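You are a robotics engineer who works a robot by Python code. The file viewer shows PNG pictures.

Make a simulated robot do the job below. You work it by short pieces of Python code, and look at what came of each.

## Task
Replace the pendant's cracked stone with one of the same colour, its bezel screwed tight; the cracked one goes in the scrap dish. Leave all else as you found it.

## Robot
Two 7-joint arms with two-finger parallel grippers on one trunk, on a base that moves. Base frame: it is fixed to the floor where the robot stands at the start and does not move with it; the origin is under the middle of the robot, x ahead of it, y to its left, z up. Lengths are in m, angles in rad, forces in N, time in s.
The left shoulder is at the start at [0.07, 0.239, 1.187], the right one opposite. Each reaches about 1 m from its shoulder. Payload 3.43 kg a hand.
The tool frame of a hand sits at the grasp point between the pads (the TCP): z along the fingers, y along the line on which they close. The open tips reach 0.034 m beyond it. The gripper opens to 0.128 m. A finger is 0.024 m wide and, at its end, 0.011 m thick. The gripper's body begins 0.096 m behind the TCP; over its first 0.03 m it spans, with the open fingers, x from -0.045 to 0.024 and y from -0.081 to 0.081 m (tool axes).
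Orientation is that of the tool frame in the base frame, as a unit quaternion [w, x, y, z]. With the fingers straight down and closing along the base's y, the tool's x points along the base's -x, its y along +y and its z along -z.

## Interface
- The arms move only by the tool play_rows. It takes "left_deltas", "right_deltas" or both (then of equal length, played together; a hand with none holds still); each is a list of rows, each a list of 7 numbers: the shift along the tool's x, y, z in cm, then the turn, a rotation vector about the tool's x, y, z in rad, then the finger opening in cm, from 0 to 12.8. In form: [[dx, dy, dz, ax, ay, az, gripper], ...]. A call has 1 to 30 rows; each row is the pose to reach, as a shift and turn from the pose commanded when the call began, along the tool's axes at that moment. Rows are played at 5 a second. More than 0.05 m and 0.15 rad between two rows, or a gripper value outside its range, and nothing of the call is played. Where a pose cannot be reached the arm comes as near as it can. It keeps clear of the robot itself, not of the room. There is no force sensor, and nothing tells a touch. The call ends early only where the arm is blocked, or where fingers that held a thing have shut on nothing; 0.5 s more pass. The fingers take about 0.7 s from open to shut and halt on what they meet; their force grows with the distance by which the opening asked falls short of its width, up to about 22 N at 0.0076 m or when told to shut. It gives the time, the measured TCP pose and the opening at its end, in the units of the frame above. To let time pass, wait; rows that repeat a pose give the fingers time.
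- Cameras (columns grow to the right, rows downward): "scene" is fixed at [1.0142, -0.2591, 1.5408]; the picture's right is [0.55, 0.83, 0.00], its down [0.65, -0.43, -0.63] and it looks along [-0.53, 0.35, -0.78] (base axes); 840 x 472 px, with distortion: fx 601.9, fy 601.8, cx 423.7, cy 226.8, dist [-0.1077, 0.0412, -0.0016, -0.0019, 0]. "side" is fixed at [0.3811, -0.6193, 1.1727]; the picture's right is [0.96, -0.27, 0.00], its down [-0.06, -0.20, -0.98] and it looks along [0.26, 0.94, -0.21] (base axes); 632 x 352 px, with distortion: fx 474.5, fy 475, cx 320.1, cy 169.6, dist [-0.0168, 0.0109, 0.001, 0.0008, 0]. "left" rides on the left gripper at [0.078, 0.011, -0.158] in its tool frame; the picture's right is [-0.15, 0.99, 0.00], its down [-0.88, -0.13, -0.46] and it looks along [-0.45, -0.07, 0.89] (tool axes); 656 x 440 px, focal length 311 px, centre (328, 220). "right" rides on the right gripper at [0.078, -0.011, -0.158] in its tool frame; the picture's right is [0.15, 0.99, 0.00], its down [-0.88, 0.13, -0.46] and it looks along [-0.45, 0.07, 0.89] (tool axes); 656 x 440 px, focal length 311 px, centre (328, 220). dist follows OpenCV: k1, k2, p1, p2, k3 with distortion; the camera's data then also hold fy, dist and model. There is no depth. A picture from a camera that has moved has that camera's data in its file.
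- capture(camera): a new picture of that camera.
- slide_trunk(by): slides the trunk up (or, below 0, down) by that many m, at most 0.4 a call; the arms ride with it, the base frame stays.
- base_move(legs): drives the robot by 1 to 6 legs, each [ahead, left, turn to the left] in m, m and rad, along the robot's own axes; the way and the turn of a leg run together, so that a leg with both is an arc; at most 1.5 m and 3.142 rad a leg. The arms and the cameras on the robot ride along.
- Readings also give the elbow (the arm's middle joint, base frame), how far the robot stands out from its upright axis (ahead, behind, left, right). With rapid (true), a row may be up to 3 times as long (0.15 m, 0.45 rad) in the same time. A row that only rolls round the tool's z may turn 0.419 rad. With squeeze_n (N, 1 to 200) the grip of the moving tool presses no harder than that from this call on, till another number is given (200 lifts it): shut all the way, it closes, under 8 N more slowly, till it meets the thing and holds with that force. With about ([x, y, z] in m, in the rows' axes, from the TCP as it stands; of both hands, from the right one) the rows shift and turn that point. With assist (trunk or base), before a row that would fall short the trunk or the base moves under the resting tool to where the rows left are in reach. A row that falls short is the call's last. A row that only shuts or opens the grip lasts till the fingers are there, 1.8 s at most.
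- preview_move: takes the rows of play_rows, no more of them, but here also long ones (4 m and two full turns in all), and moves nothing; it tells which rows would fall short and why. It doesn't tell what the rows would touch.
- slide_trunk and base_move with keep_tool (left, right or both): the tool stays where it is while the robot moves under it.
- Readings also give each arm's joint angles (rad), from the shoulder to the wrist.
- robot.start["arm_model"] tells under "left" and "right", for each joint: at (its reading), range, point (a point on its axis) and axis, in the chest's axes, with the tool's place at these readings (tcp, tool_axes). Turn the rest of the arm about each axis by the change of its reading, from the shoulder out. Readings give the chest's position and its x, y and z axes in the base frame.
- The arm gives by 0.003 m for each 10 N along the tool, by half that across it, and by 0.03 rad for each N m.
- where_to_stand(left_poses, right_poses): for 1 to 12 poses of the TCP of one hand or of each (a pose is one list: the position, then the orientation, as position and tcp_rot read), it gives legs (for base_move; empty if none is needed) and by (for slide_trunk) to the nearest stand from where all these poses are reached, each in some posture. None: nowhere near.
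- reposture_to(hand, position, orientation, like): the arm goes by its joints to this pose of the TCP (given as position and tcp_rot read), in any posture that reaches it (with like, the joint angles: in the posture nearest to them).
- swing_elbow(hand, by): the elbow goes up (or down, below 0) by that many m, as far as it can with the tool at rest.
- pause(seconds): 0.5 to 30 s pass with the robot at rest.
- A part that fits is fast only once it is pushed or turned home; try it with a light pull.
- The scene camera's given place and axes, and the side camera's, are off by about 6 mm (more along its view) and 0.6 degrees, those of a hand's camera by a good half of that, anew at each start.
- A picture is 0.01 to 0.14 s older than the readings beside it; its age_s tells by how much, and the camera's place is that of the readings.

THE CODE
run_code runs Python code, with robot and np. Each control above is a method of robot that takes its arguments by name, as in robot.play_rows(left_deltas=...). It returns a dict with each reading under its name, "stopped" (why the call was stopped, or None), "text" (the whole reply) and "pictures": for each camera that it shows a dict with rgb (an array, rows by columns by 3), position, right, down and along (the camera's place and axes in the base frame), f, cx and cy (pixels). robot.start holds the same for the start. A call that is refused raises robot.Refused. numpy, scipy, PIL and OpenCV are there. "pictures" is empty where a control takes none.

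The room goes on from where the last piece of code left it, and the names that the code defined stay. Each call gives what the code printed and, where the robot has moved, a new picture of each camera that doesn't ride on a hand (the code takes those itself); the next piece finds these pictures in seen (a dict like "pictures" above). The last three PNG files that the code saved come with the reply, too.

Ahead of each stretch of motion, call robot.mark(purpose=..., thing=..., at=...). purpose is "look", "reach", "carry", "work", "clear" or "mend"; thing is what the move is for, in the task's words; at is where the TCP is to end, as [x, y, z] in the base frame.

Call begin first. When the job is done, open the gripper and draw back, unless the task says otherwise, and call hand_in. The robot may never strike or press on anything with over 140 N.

Request:
begin()

```text
The code runs in /workdir/runs/start0.
t: 0.0
left_position: [0.5472, 0.2514, 1.0523]
left_tcp_rot: [-0.001, 0.0, 1.0, 0.0]
left_width: 0.1283
left_joint angles: [1.585, 0.831, -1.293, 1.969, -1.449, 1.829, -1.988]
left_elbow: [0.3793, 0.5341, 1.1977]
right_position: [0.5056, -0.1309, 1.1395]
right_tcp_rot: [-0.001, 0.0, 1.0, 0.0]
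right_width: 0.1281
right_joint angles: [1.857, 0.59, -1.395, 1.97, -1.218, 1.777, -1.702]
right_elbow: [0.4255, -0.4509, 1.2983]
trunk travel left (down, up): [-0.667, 0.273]
robot x, y, heading: [-0.0018, -0.0044, -0.0]
stands out: [0.599, 0.299, 0.613, 0.523]
chest position: [0.0048, 0.0003, 1.1864]
chest axes: [[1.0, 0.0, -0.0041], [0.0, 1.0, -0.0005], [0.0041, 0.0005, 1.0]]
at 0 s; pictures: scene, side
```

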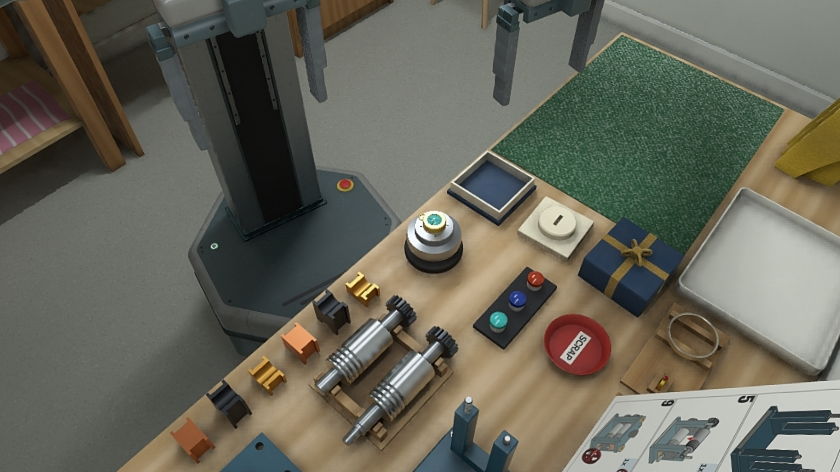

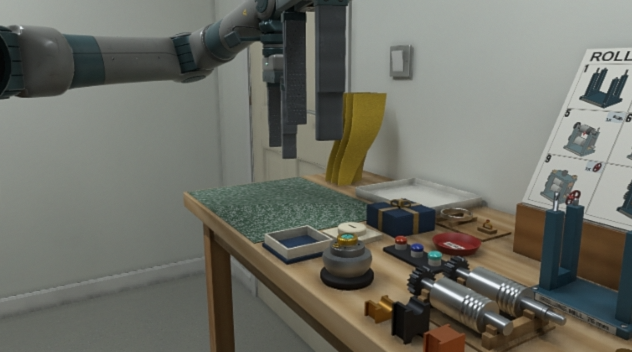

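```python
from PIL import Image
import cv2
print(robot.start.keys())
print(robot.start['arm_model'])
P={}
for c in ['scene','side','left','right']:
    r=robot.capture(camera=c)
    P[c]=r['pictures'][c]
    print(c,{k:v for k,v in P[c].items() if k!='rgb'})
def save(img,name,box=None,s=1):
    im=Image.fromarray(img)
    if box: im=im.crop(box)
    if s!=1: im=im.resize((int(im.width*s),int(im.height*s)),Image.BICUBIC)
    im.save(name)
save(P['scene']['rgb'],'a.png',(390,140,630,390),4)
save(P['left']['rgb'],'b.png',None,2)
save(P['right']['rgb'],'c.png',None,2)
```

```text
dict_keys(['stopped', 'text', 't', 'left_position', 'left_tcp_rot', 'left_width', 'left_joint angles', 'left_elbow', 'right_position', 'right_tcp_rot', 'right_width', 'right_joint angles', 'right_elbow', 'trunk travel left (down, up)', 'robot x, y, heading', 'stands out', 'chest position', 'chest axes', 'pictures', 'arm_model'])
{'left': {'at': [1.58546, 0.83147, -1.29399, 1.96925, -1.44932, 1.82945, -1.98758], 'range': [[-1.15192, 2.96706], [-0.40143, 2.56563], [-2.56563, 2.56563], [0.03491, 2.51327], [-2.86234, 2.86234], [-2.00713, 2.00713], [-3.00197, 3.00197]], 'point': [[0.0651, 0.1627, 0.0007], [0.0651, 0.2389, 0.0007], [0.1517, 0.3339, 0.0024], [0.3767, 0.5343, 0.0157], [0.4478, 0.4531, 0.0476], [0.5368, 0.2507, 0.1068], [0.5372, 0.2507, 0.0518]], 'axis': [[0.0, -1.0, -0.0005], [-0.0189, -0.0005, 0.9998], [-0.6737, -0.7389, -0.013], [0.22, -0.1837, -0.9581], [-0.3889, 0.8842, -0.2588], [0.9147, 0.4041, 0.0062], [-0.0069, 0.0003, 1.0]], 'slides': [False, False, False, False, False, False, False], 'tcp': [0.5384, 0.2506, -0.1292], 'tool_axes': [[-1.0, 0.0008, -0.0069], [0.0008, 1.0, -0.0003], [0.0069, -0.0003, -1.0]]}, 'right': {'at': [1.85703, 0.58922, -1.39539, 1.97013, -1.21754, 1.77727, -1.70239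], 'range': [[-1.15192, 2.96706], [-0.40143, 2.56563], [-2.56563, 2.56563], [0.03491, 2.51327], [-2.86234, 2.86234], [-2.00713, 2.00713], [-3.00197, 3.00197]], 'point': [[0.0651, -0.1638, 0.0006], [0.0651, -0.24, 0.0005], [0.1674, -0.3114, 0.0311], [0.4218, -0.4514, 0.113], [0.4655, -0.3532, 0.1465], [0.4946, -0.1312, 0.1937], [0.495, -0.1311, 0.1387]], 'axis': [[0.0, -1.0, -0.0005], [0.2864, 0.0004, -0.9581], [0.7965, -0.5558, 0.2378], [-0.3749, -0.1455, 0.9156], [0.1273, 0.9702, 0.2063], [-0.9913, 0.1316, -0.0072], [0.0073, 0.0005, -1.0]], 'slides': [False, False, False, False, False, False, False], 'tcp': [0.4963, -0.1311, -0.0423], 'tool_axes': [[-1.0, 0.0003, -0.0073], [0.0003, 1.0, 0.0005], [0.0073, 0.0005, -1.0]]}}
scene {'position': array([ 1.0142, -0.2591,  1.5408]), 'right': array([0.554 , 0.8325, 0.    ]), 'down': array([ 0.6457, -0.4298, -0.6311]), 'along': array([-0.5254,  0.3497, -0.7757]), 'f': 601.9, 'cx': 423.7, 'cy': 226.8, 'fy': 601.8, 'dist': array([-0.1077,  0.0412, -0.0016, -0.0019,  0.    ]), 'model': 'radial', 'age_s': 0.024}
side {'position': array([ 0.3811, -0.6193,  1.1727]), 'right': array([ 0.9627, -0.2705,  0.    ]), 'down': array([-0.0563, -0.2003, -0.9781]), 'along': array([ 0.2646,  0.9416, -0.2081]), 'f': 474.5, 'cx': 320.1, 'cy': 169.6, 'fy': 475.0, 'dist': array([-0.0168,  0.0109,  0.001 ,  0.0008,  0.    ]), 'model': 'radial', 'age_s': 0.027}
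left {'position': array([0.4708, 0.263 , 1.2095]), 'right': array([ 0.147 ,  0.9891, -0.0012]), 'down': array([ 0.8811, -0.1304,  0.4546]), 'along': array([ 0.4495, -0.0679, -0.8907]), 'f': 311.2, 'cx': 328.0, 'cy': 220.0, 'age_s': 0.038}
right {'position': array([ 0.4308, -0.1421,  1.2983]), 'right': array([-0.1476,  0.9891, -0.0013]), 'down': array([0.8802, 0.132 , 0.4558]), 'along': array([ 0.4509,  0.0662, -0.8901]), 'f': 311.2, 'cx': 328.0, 'cy': 220.0, 'age_s': 0.022}
at 0 s; pictures: a.png, b.png, c.png
```

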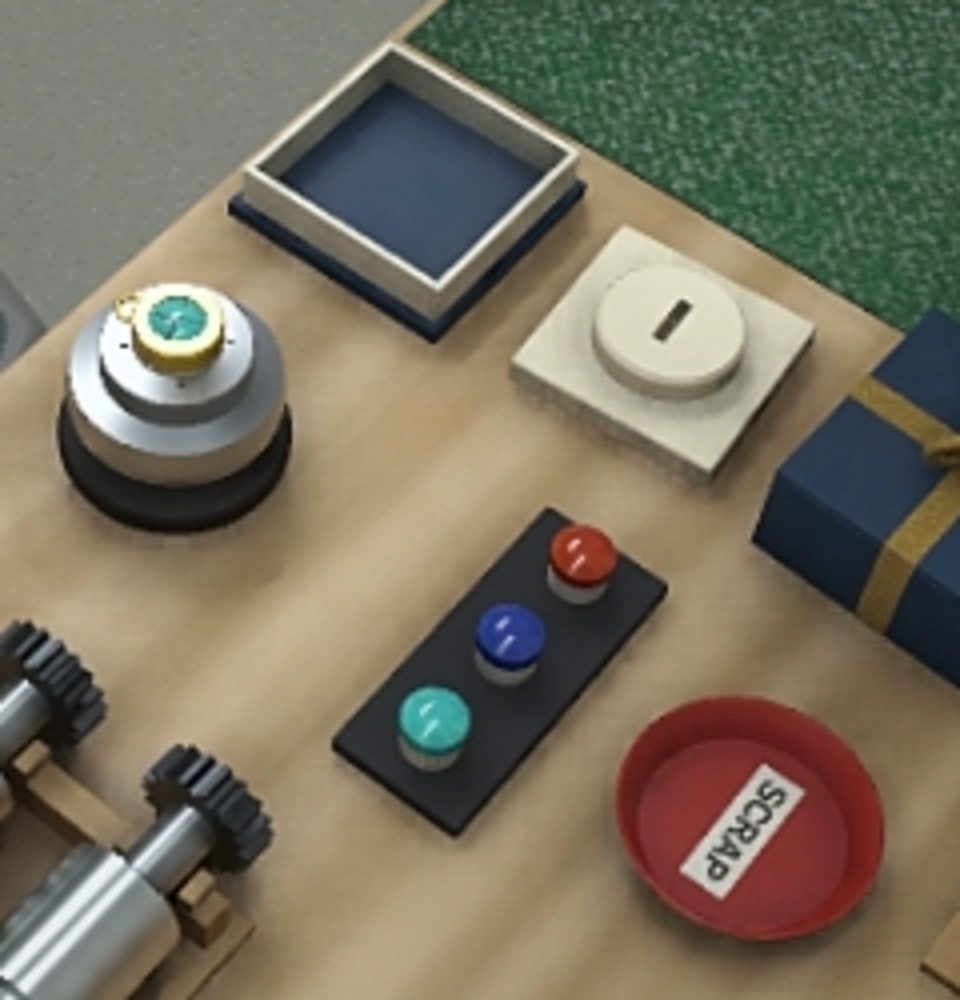

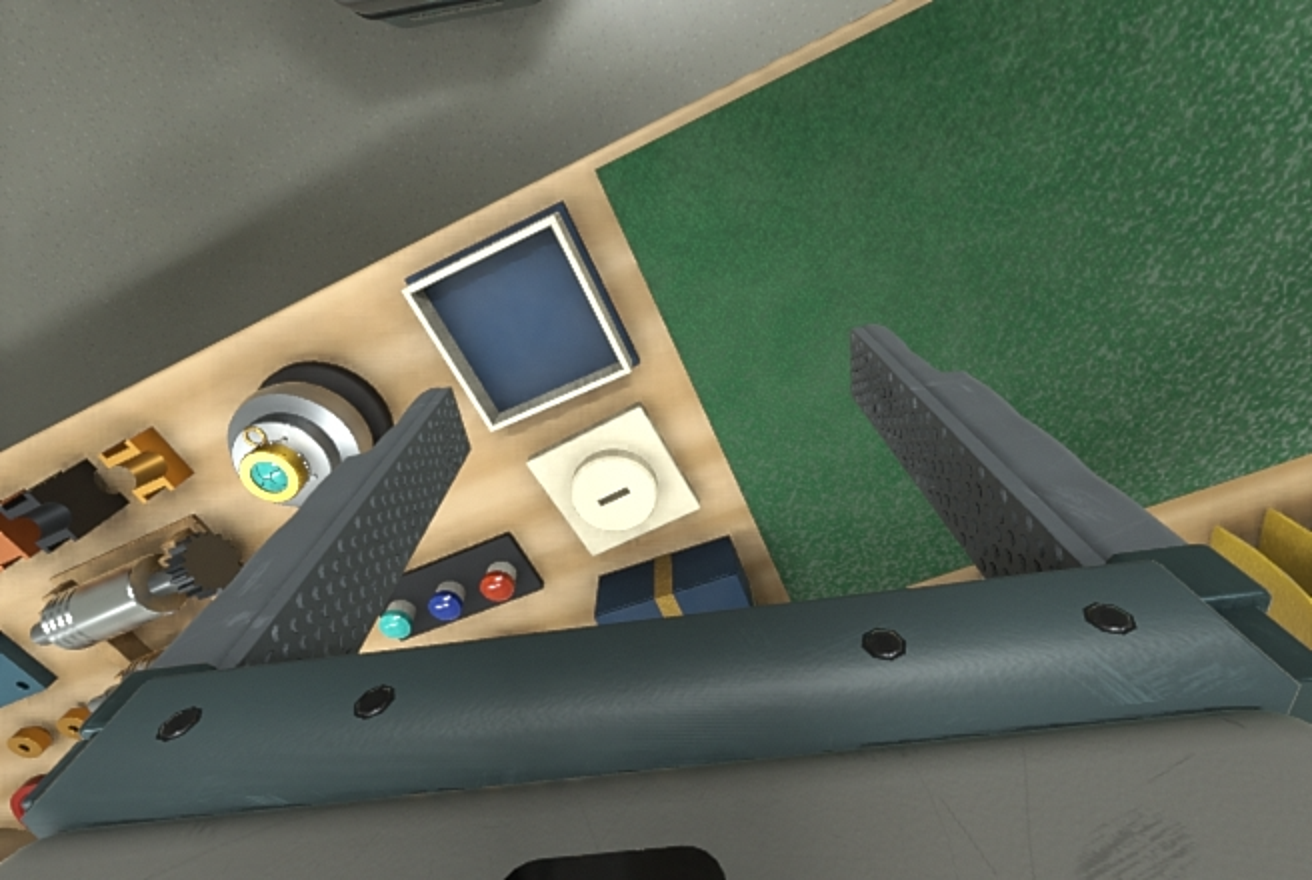

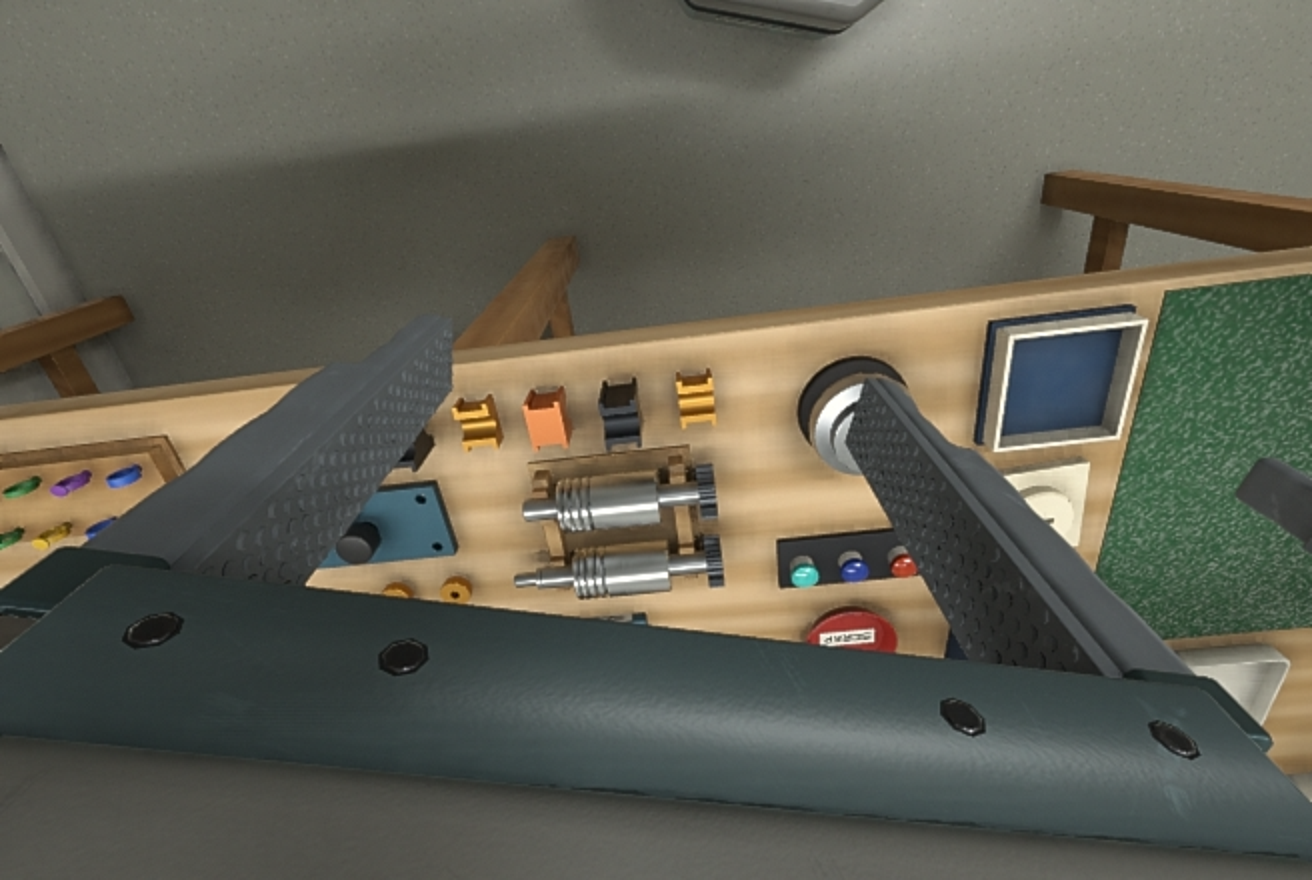

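```python
def avg(c,n=8):
    ims=[];
    for i in range(n):
        p=robot.capture(camera=c)['pictures'][c]; ims.append(p['rgb'].astype(float))
    p=dict(p); p['rgb']=np.clip(np.mean(ims,0),0,255).astype(np.uint8); p['std']=np.std(ims,0).mean()
    return p
q=avg('side',3); print(q['std'])
save(P['scene']['rgb'],'a.png',(395,200,475,280),12)
save(P['side']['rgb'],'b.png',(310,215,460,295),9)
save(P['left']['rgb'],'c.png',(105,175,205,265),10)
```

```text
0.5373886166890114
at 0 s; pictures: a.png, b.png, c.png
```

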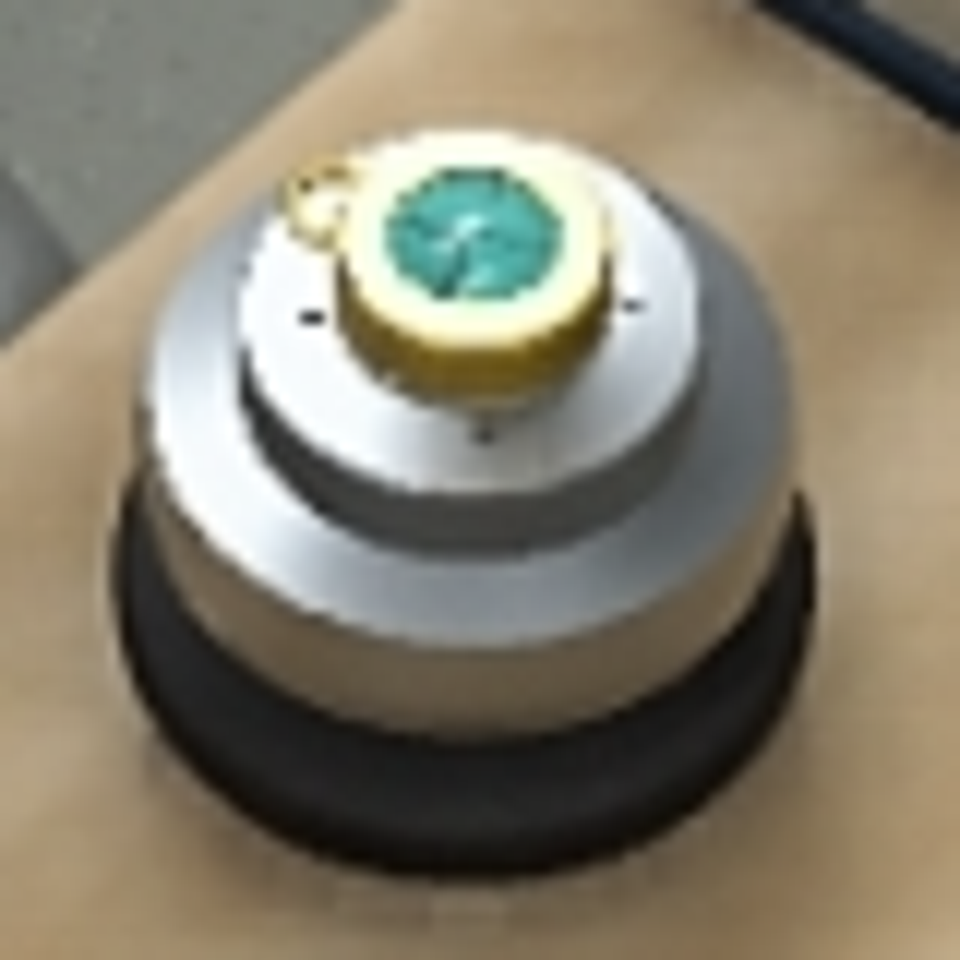

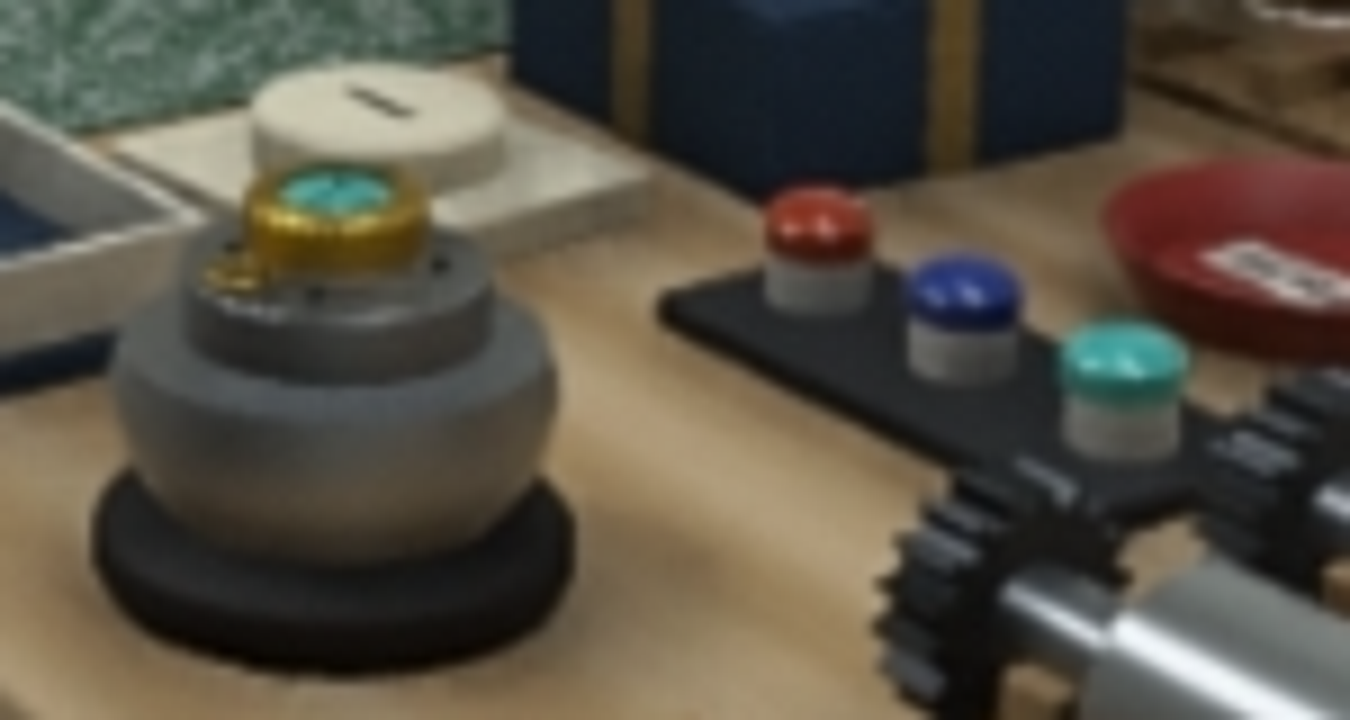

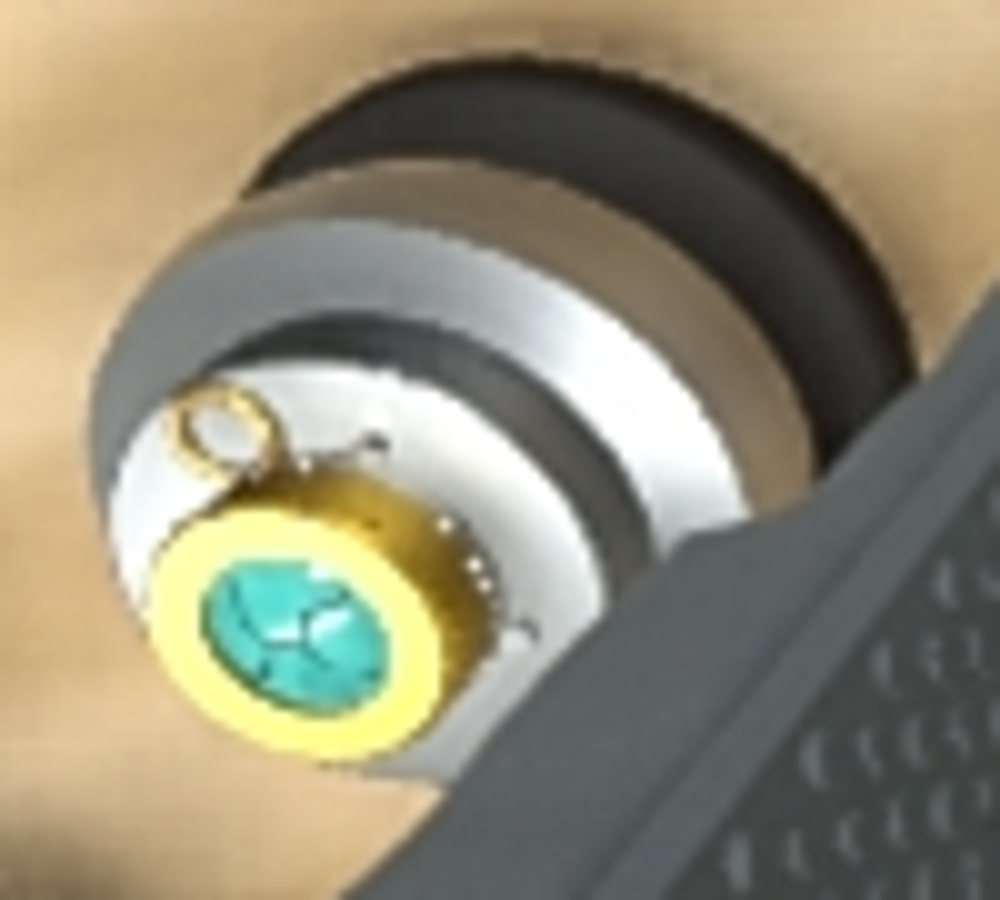

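```python
from scipy.spatial.transform import Rotation as Rot
from scipy.optimize import least_squares
def camR(p): 
    M=np.array([p['right'],p['down'],p['along']],float).T
    u,s,vt=np.linalg.svd(M); return u@vt
def K(p): return np.array([[p['f'],0,p['cx']],[0,p.get('fy',p['f']),p['cy']],[0,0,1.]])
def D(p): return np.array(p.get('dist',np.zeros(5)),float)
def proj(p,X):
    X=np.atleast_2d(np.array(X,float))
    Xc=(X-p['position'])@camR(p)
    uv,_=cv2.projectPoints(Xc.reshape(-1,1,3),np.zeros(3),np.zeros(3),K(p),D(p))
    return uv.reshape(-1,2)
def ray(p,uv):
    n=cv2.undistortPoints(np.array(uv,float).reshape(1,1,2),K(p),D(p)).ravel()
    d=camR(p)@np.array([n[0],n[1],1]); return d/np.linalg.norm(d)
def tri(obs):
    A=np.zeros((3,3));b=np.zeros(3)
    for p,uv in obs:
        d=ray(p,uv);M=np.eye(3)-np.outer(d,d);A+=M;b+=M@p['position']
    X=np.linalg.solve(A,b)
    return X,[np.round(proj(p,X)[0]-uv,1) for p,uv in obs]
def onz(p,uv,z):
    d=ray(p,uv); return p['position']+d*(z-p['position'][2])/d[2]
np.set_printoptions(precision=4,suppress=True,linewidth=150)
print(tri([(P['scene'],(395+474/12,200+236/12)),(P['side'],(310+338/9,215+192/9)),(P['left'],(105+29.5,175+63.3))]))
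print(tri([(P['scene'],(390+435/4,140+716/4)),(P['side'],(310+1125/9,215+352/9)),(P['left'],(396/2,625/2)),(P['right'],(804/2,575/2))]))
def grid(img,name,box,s,step=10,pts=None):
    im=Image.fromarray(img).crop(box); im=im.resize((int(im.width*s),int(im.height*s)),Image.BICUBIC)
    a=np.array(im)
    for x in range((box[0]//step+1)*step,box[2],step):
        X=int((x-box[0])*s); cv2.line(a,(X,0),(X,10),(255,255,0),1); cv2.putText(a,str(x),(X-12,22),0,0.4,(255,255,0),1)
    for y in range((box[1]//step+1)*step,box[3],step):
        Y=int((y-box[1])*s); cv2.line(a,(0,Y),(10,Y),(255,255,0),1); cv2.putText(a,str(y),(12,Y+4),0,0.4,(255,255,0),1)
    if pts is not None:
        for u,v in pts: cv2.circle(a,(int(round((u-box[0])*s)),int(round((v-box[1])*s))),1,(255,0,255),-1)
    Image.fromarray(a).save(name)
save(P['side']['rgb'],'a.png',(250,190,490,300),6)
save(P['left']['rgb'],'b.png',(180,70,400,330),5)
save(P['right']['rgb'],'c.png',(370,130,600,340),5)
```

```text
(array([0.6038, 0.0339, 0.926 ]), [array([1.8, 4.9]), array([-2.8, -2.6]), array([-2.6, -1. ])])
(array([0.7523, 0.0326, 0.8801]), [array([2.7, 5.2]), array([-3.8, -1.8]), array([-3. , -0.8]), array([0.1, 0.5])])
at 0 s; pictures: a.png, b.png, c.png
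```

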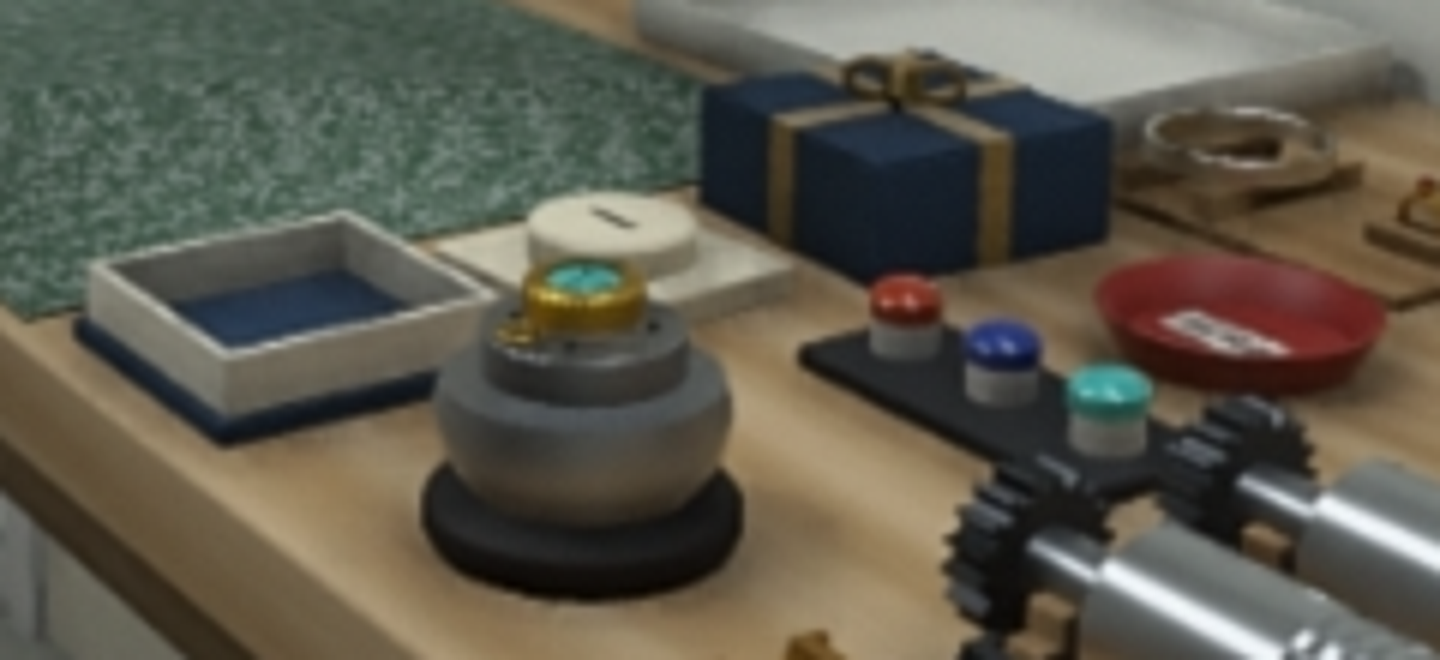

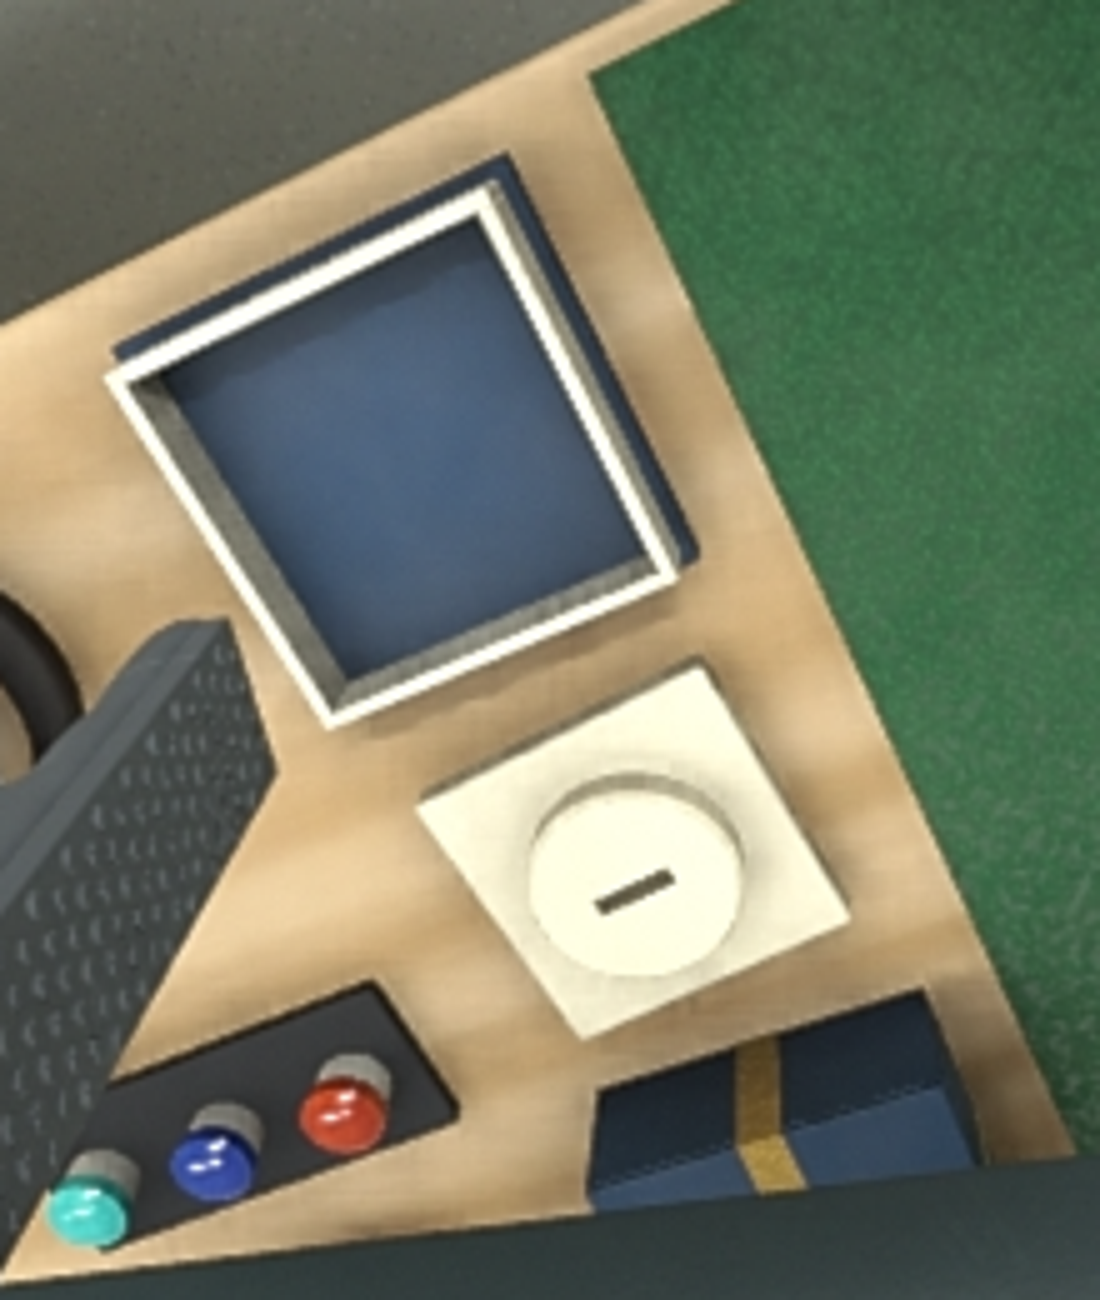

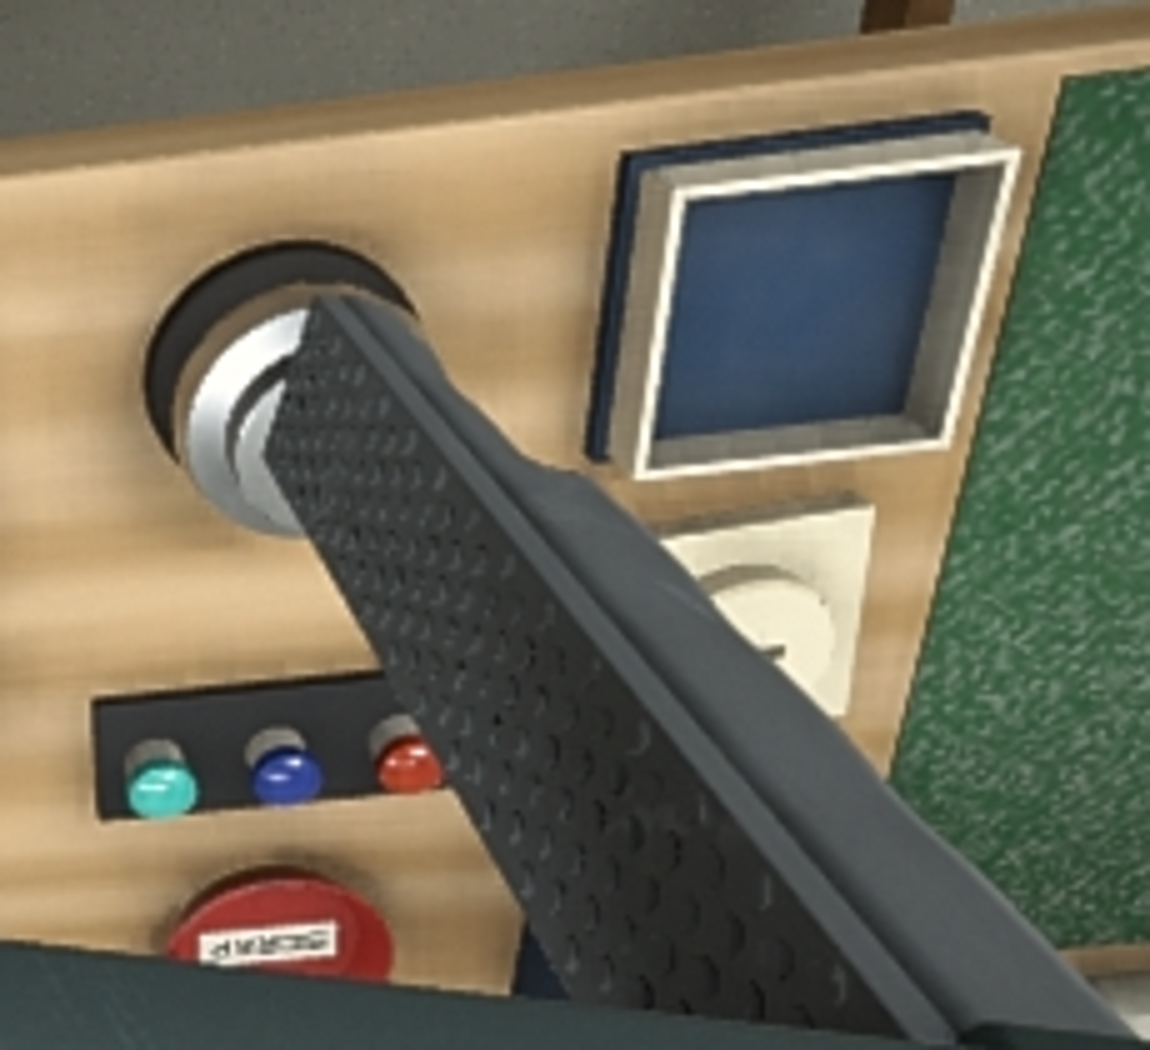

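```python
def Rq(q): return Rot.from_quat([q[1],q[2],q[3],q[0]]).as_matrix()
S0=robot.start
def tips(st,h):
    R=Rq(st[h+'_tcp_rot']);p=np.array(st[h+'_position']);w=st[h+'_width']/2
    return np.array([p+R@np.array([x,s*(w+t),0.034]) for s in(-1,1) for x in(-.012,.012) for t in (0,0.011)])
print(S0['left_tcp_rot'],S0['left_position'])
for h in ['left','right']:
    R=Rq(S0[h+'_tcp_rot']);p=np.array(S0[h+'_position'])
    print(R.T@(P[h]['position']-p), R.T@camR(P[h]))
T=np.vstack([tips(S0,'left'),tips(S0,'right')])
grid(P['scene']['rgb'],'a.png',(160,30,620,170),3.4,20,proj(P['scene'],T))
grid(P['side']['rgb'],'b.png',(250,100,360,175),10,10,proj(P['side'],T))
grid(P['left']['rgb'],'c.png',(180,140,480,260),5,10,proj(P['left'],T[:8]))
print(proj(P['left'],T[:8]))
```

```text
[-0.001, 0.0, 1.0, 0.0] [0.5472, 0.2514, 1.0523]
[ 0.0767  0.0116 -0.157 ] [[-0.147  -0.8802 -0.4513]
 [ 0.9891 -0.1304 -0.0679]
 [ 0.0009 -0.4564  0.8898]]
[ 0.0751 -0.0112 -0.1587] [[ 0.1476 -0.8793 -0.4527]
 [ 0.989   0.132   0.0662]
 [ 0.0016 -0.4575  0.8892]]
[[238.7482 221.1238]
 [223.375  223.1873]
 [228.6441 189.0117]
 [212.4958 191.3011]
 [426.2697 195.9536]
 [443.0863 193.6964]
 [426.0977 161.0181]
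 [443.8482 158.5016]]
at 0 s; pictures: a.png, b.png, c.png
```

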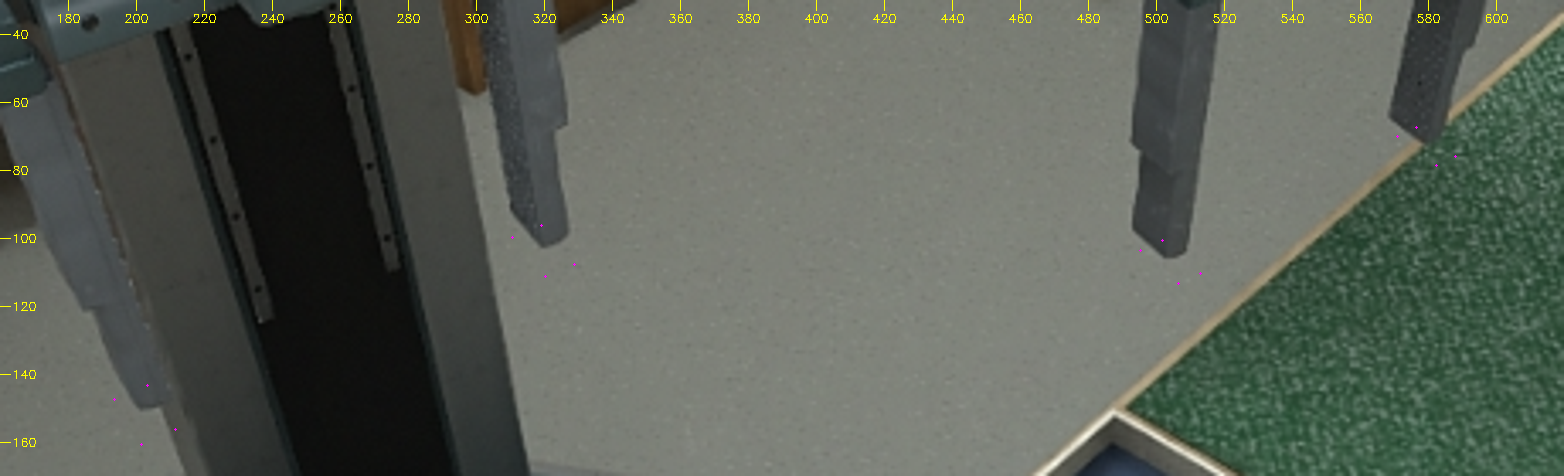

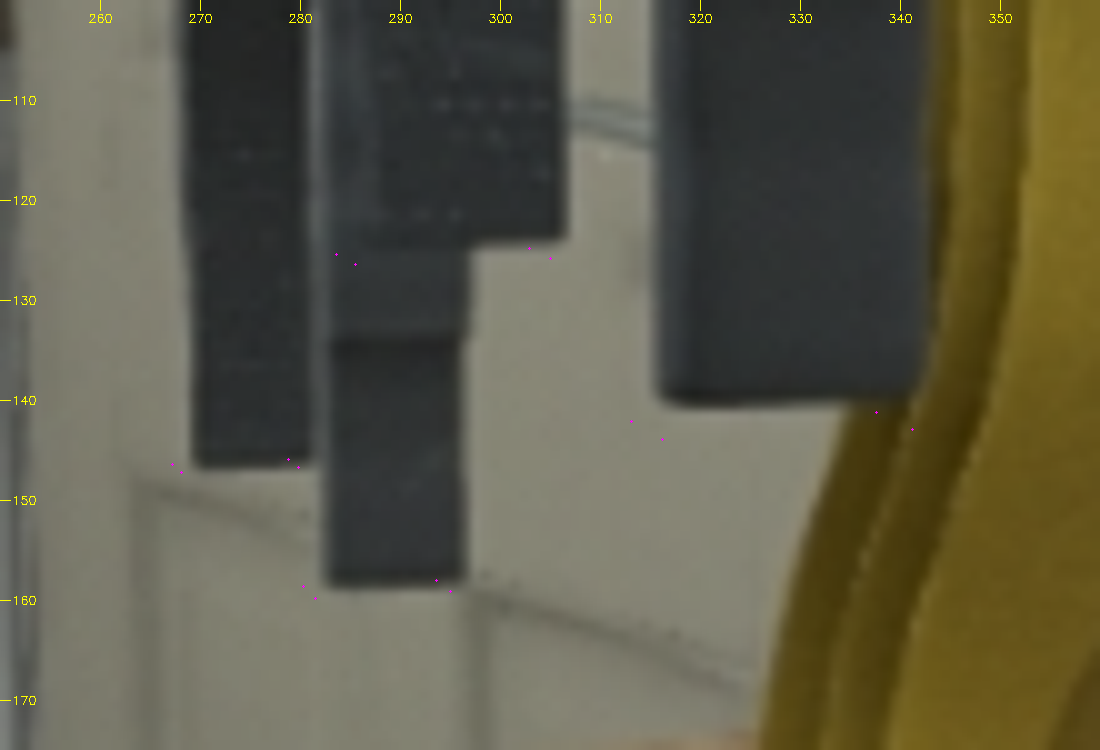

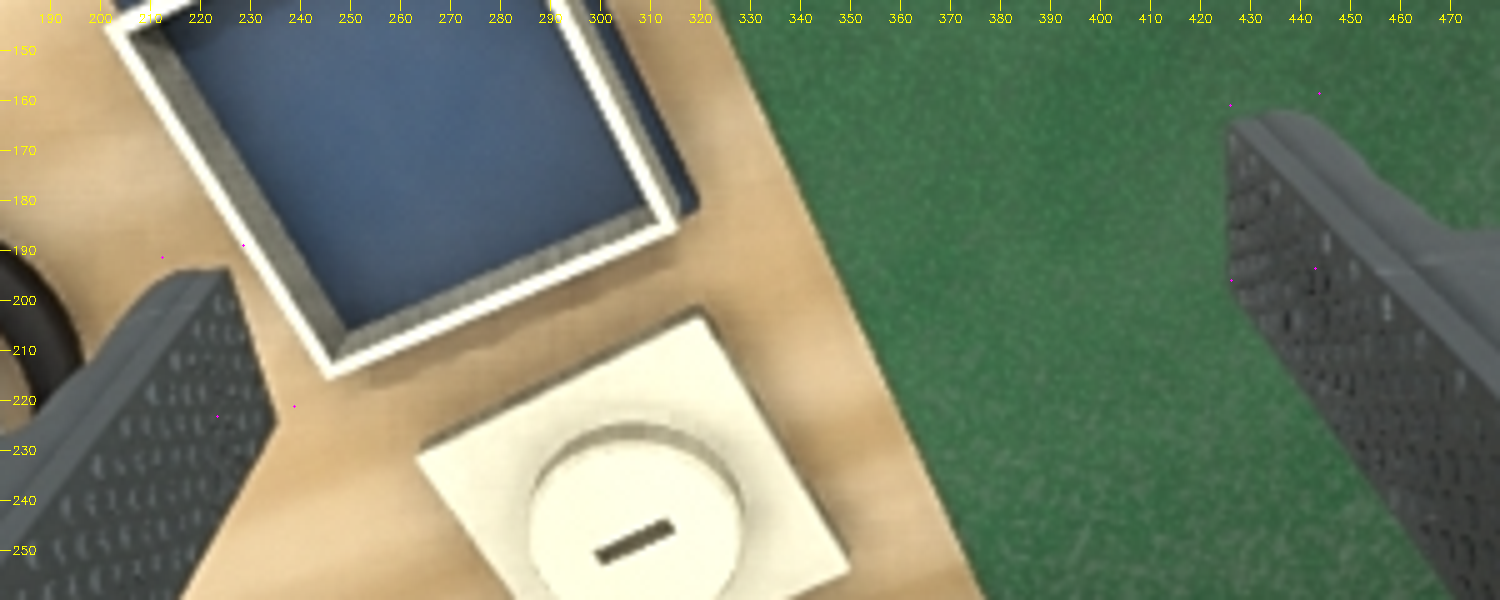

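```python
r=robot.capture(camera='left'); print(r['text']); print([k for k in r])
grid(P['right']['rgb'],'a.png',(180,140,480,260),5,10,proj(P['right'],T[8:]))
print(proj(P['right'],T[8:]))
print(proj(P['scene'],T)); print(proj(P['side'],T))
grid(P['scene']['rgb'],'b.png',(480,40,600,120),10,10)
grid(P['scene']['rgb'],'c.png',(180,80,340,160),9,10)
```

```text
taken
['stopped', 'text', 'taken', 'pictures']
[[230.6522 192.1997]
 [213.915  189.914 ]
 [230.8808 157.2182]
 [213.215  154.6755]
 [417.2486 217.6819]
 [432.5904 219.777 ]
 [427.3648 185.4993]
 [443.4816 187.8191]]
[[512.8858 110.2653]
 [506.4922 113.1948]
 [501.7212 100.6453]
 [495.3659 103.4812]
 [582.4071  78.5143]
 [587.9559  75.9877]
 [570.9382  69.888 ]
 [576.4716  67.4387]
 [211.3317 156.3007]
 [201.4046 160.4697]
 [203.3631 143.238 ]
 [193.6078 147.2516]
 [320.1502 111.1757]
 [328.909  107.5917]
 [310.468   99.7722]
 [319.1047  96.3176]]
[[293.6339 157.9647]
 [295.0066 159.0822]
 [280.2686 158.6229]
 [281.483  159.7571]
 [279.8164 146.7164]
 [278.7922 145.8827]
 [268.0579 147.2182]
 [267.1538 146.3737]
 [337.5634 141.1526]
 [341.1891 142.8638]
 [313.0868 142.1425]
 [316.1792 143.9017]
 [305.0471 125.8127]
 [302.8857 124.7933]
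 [285.4503 126.4245]
 [283.6194 125.3833]]
at 0 s; pictures: a.png, b.png, c.png
```

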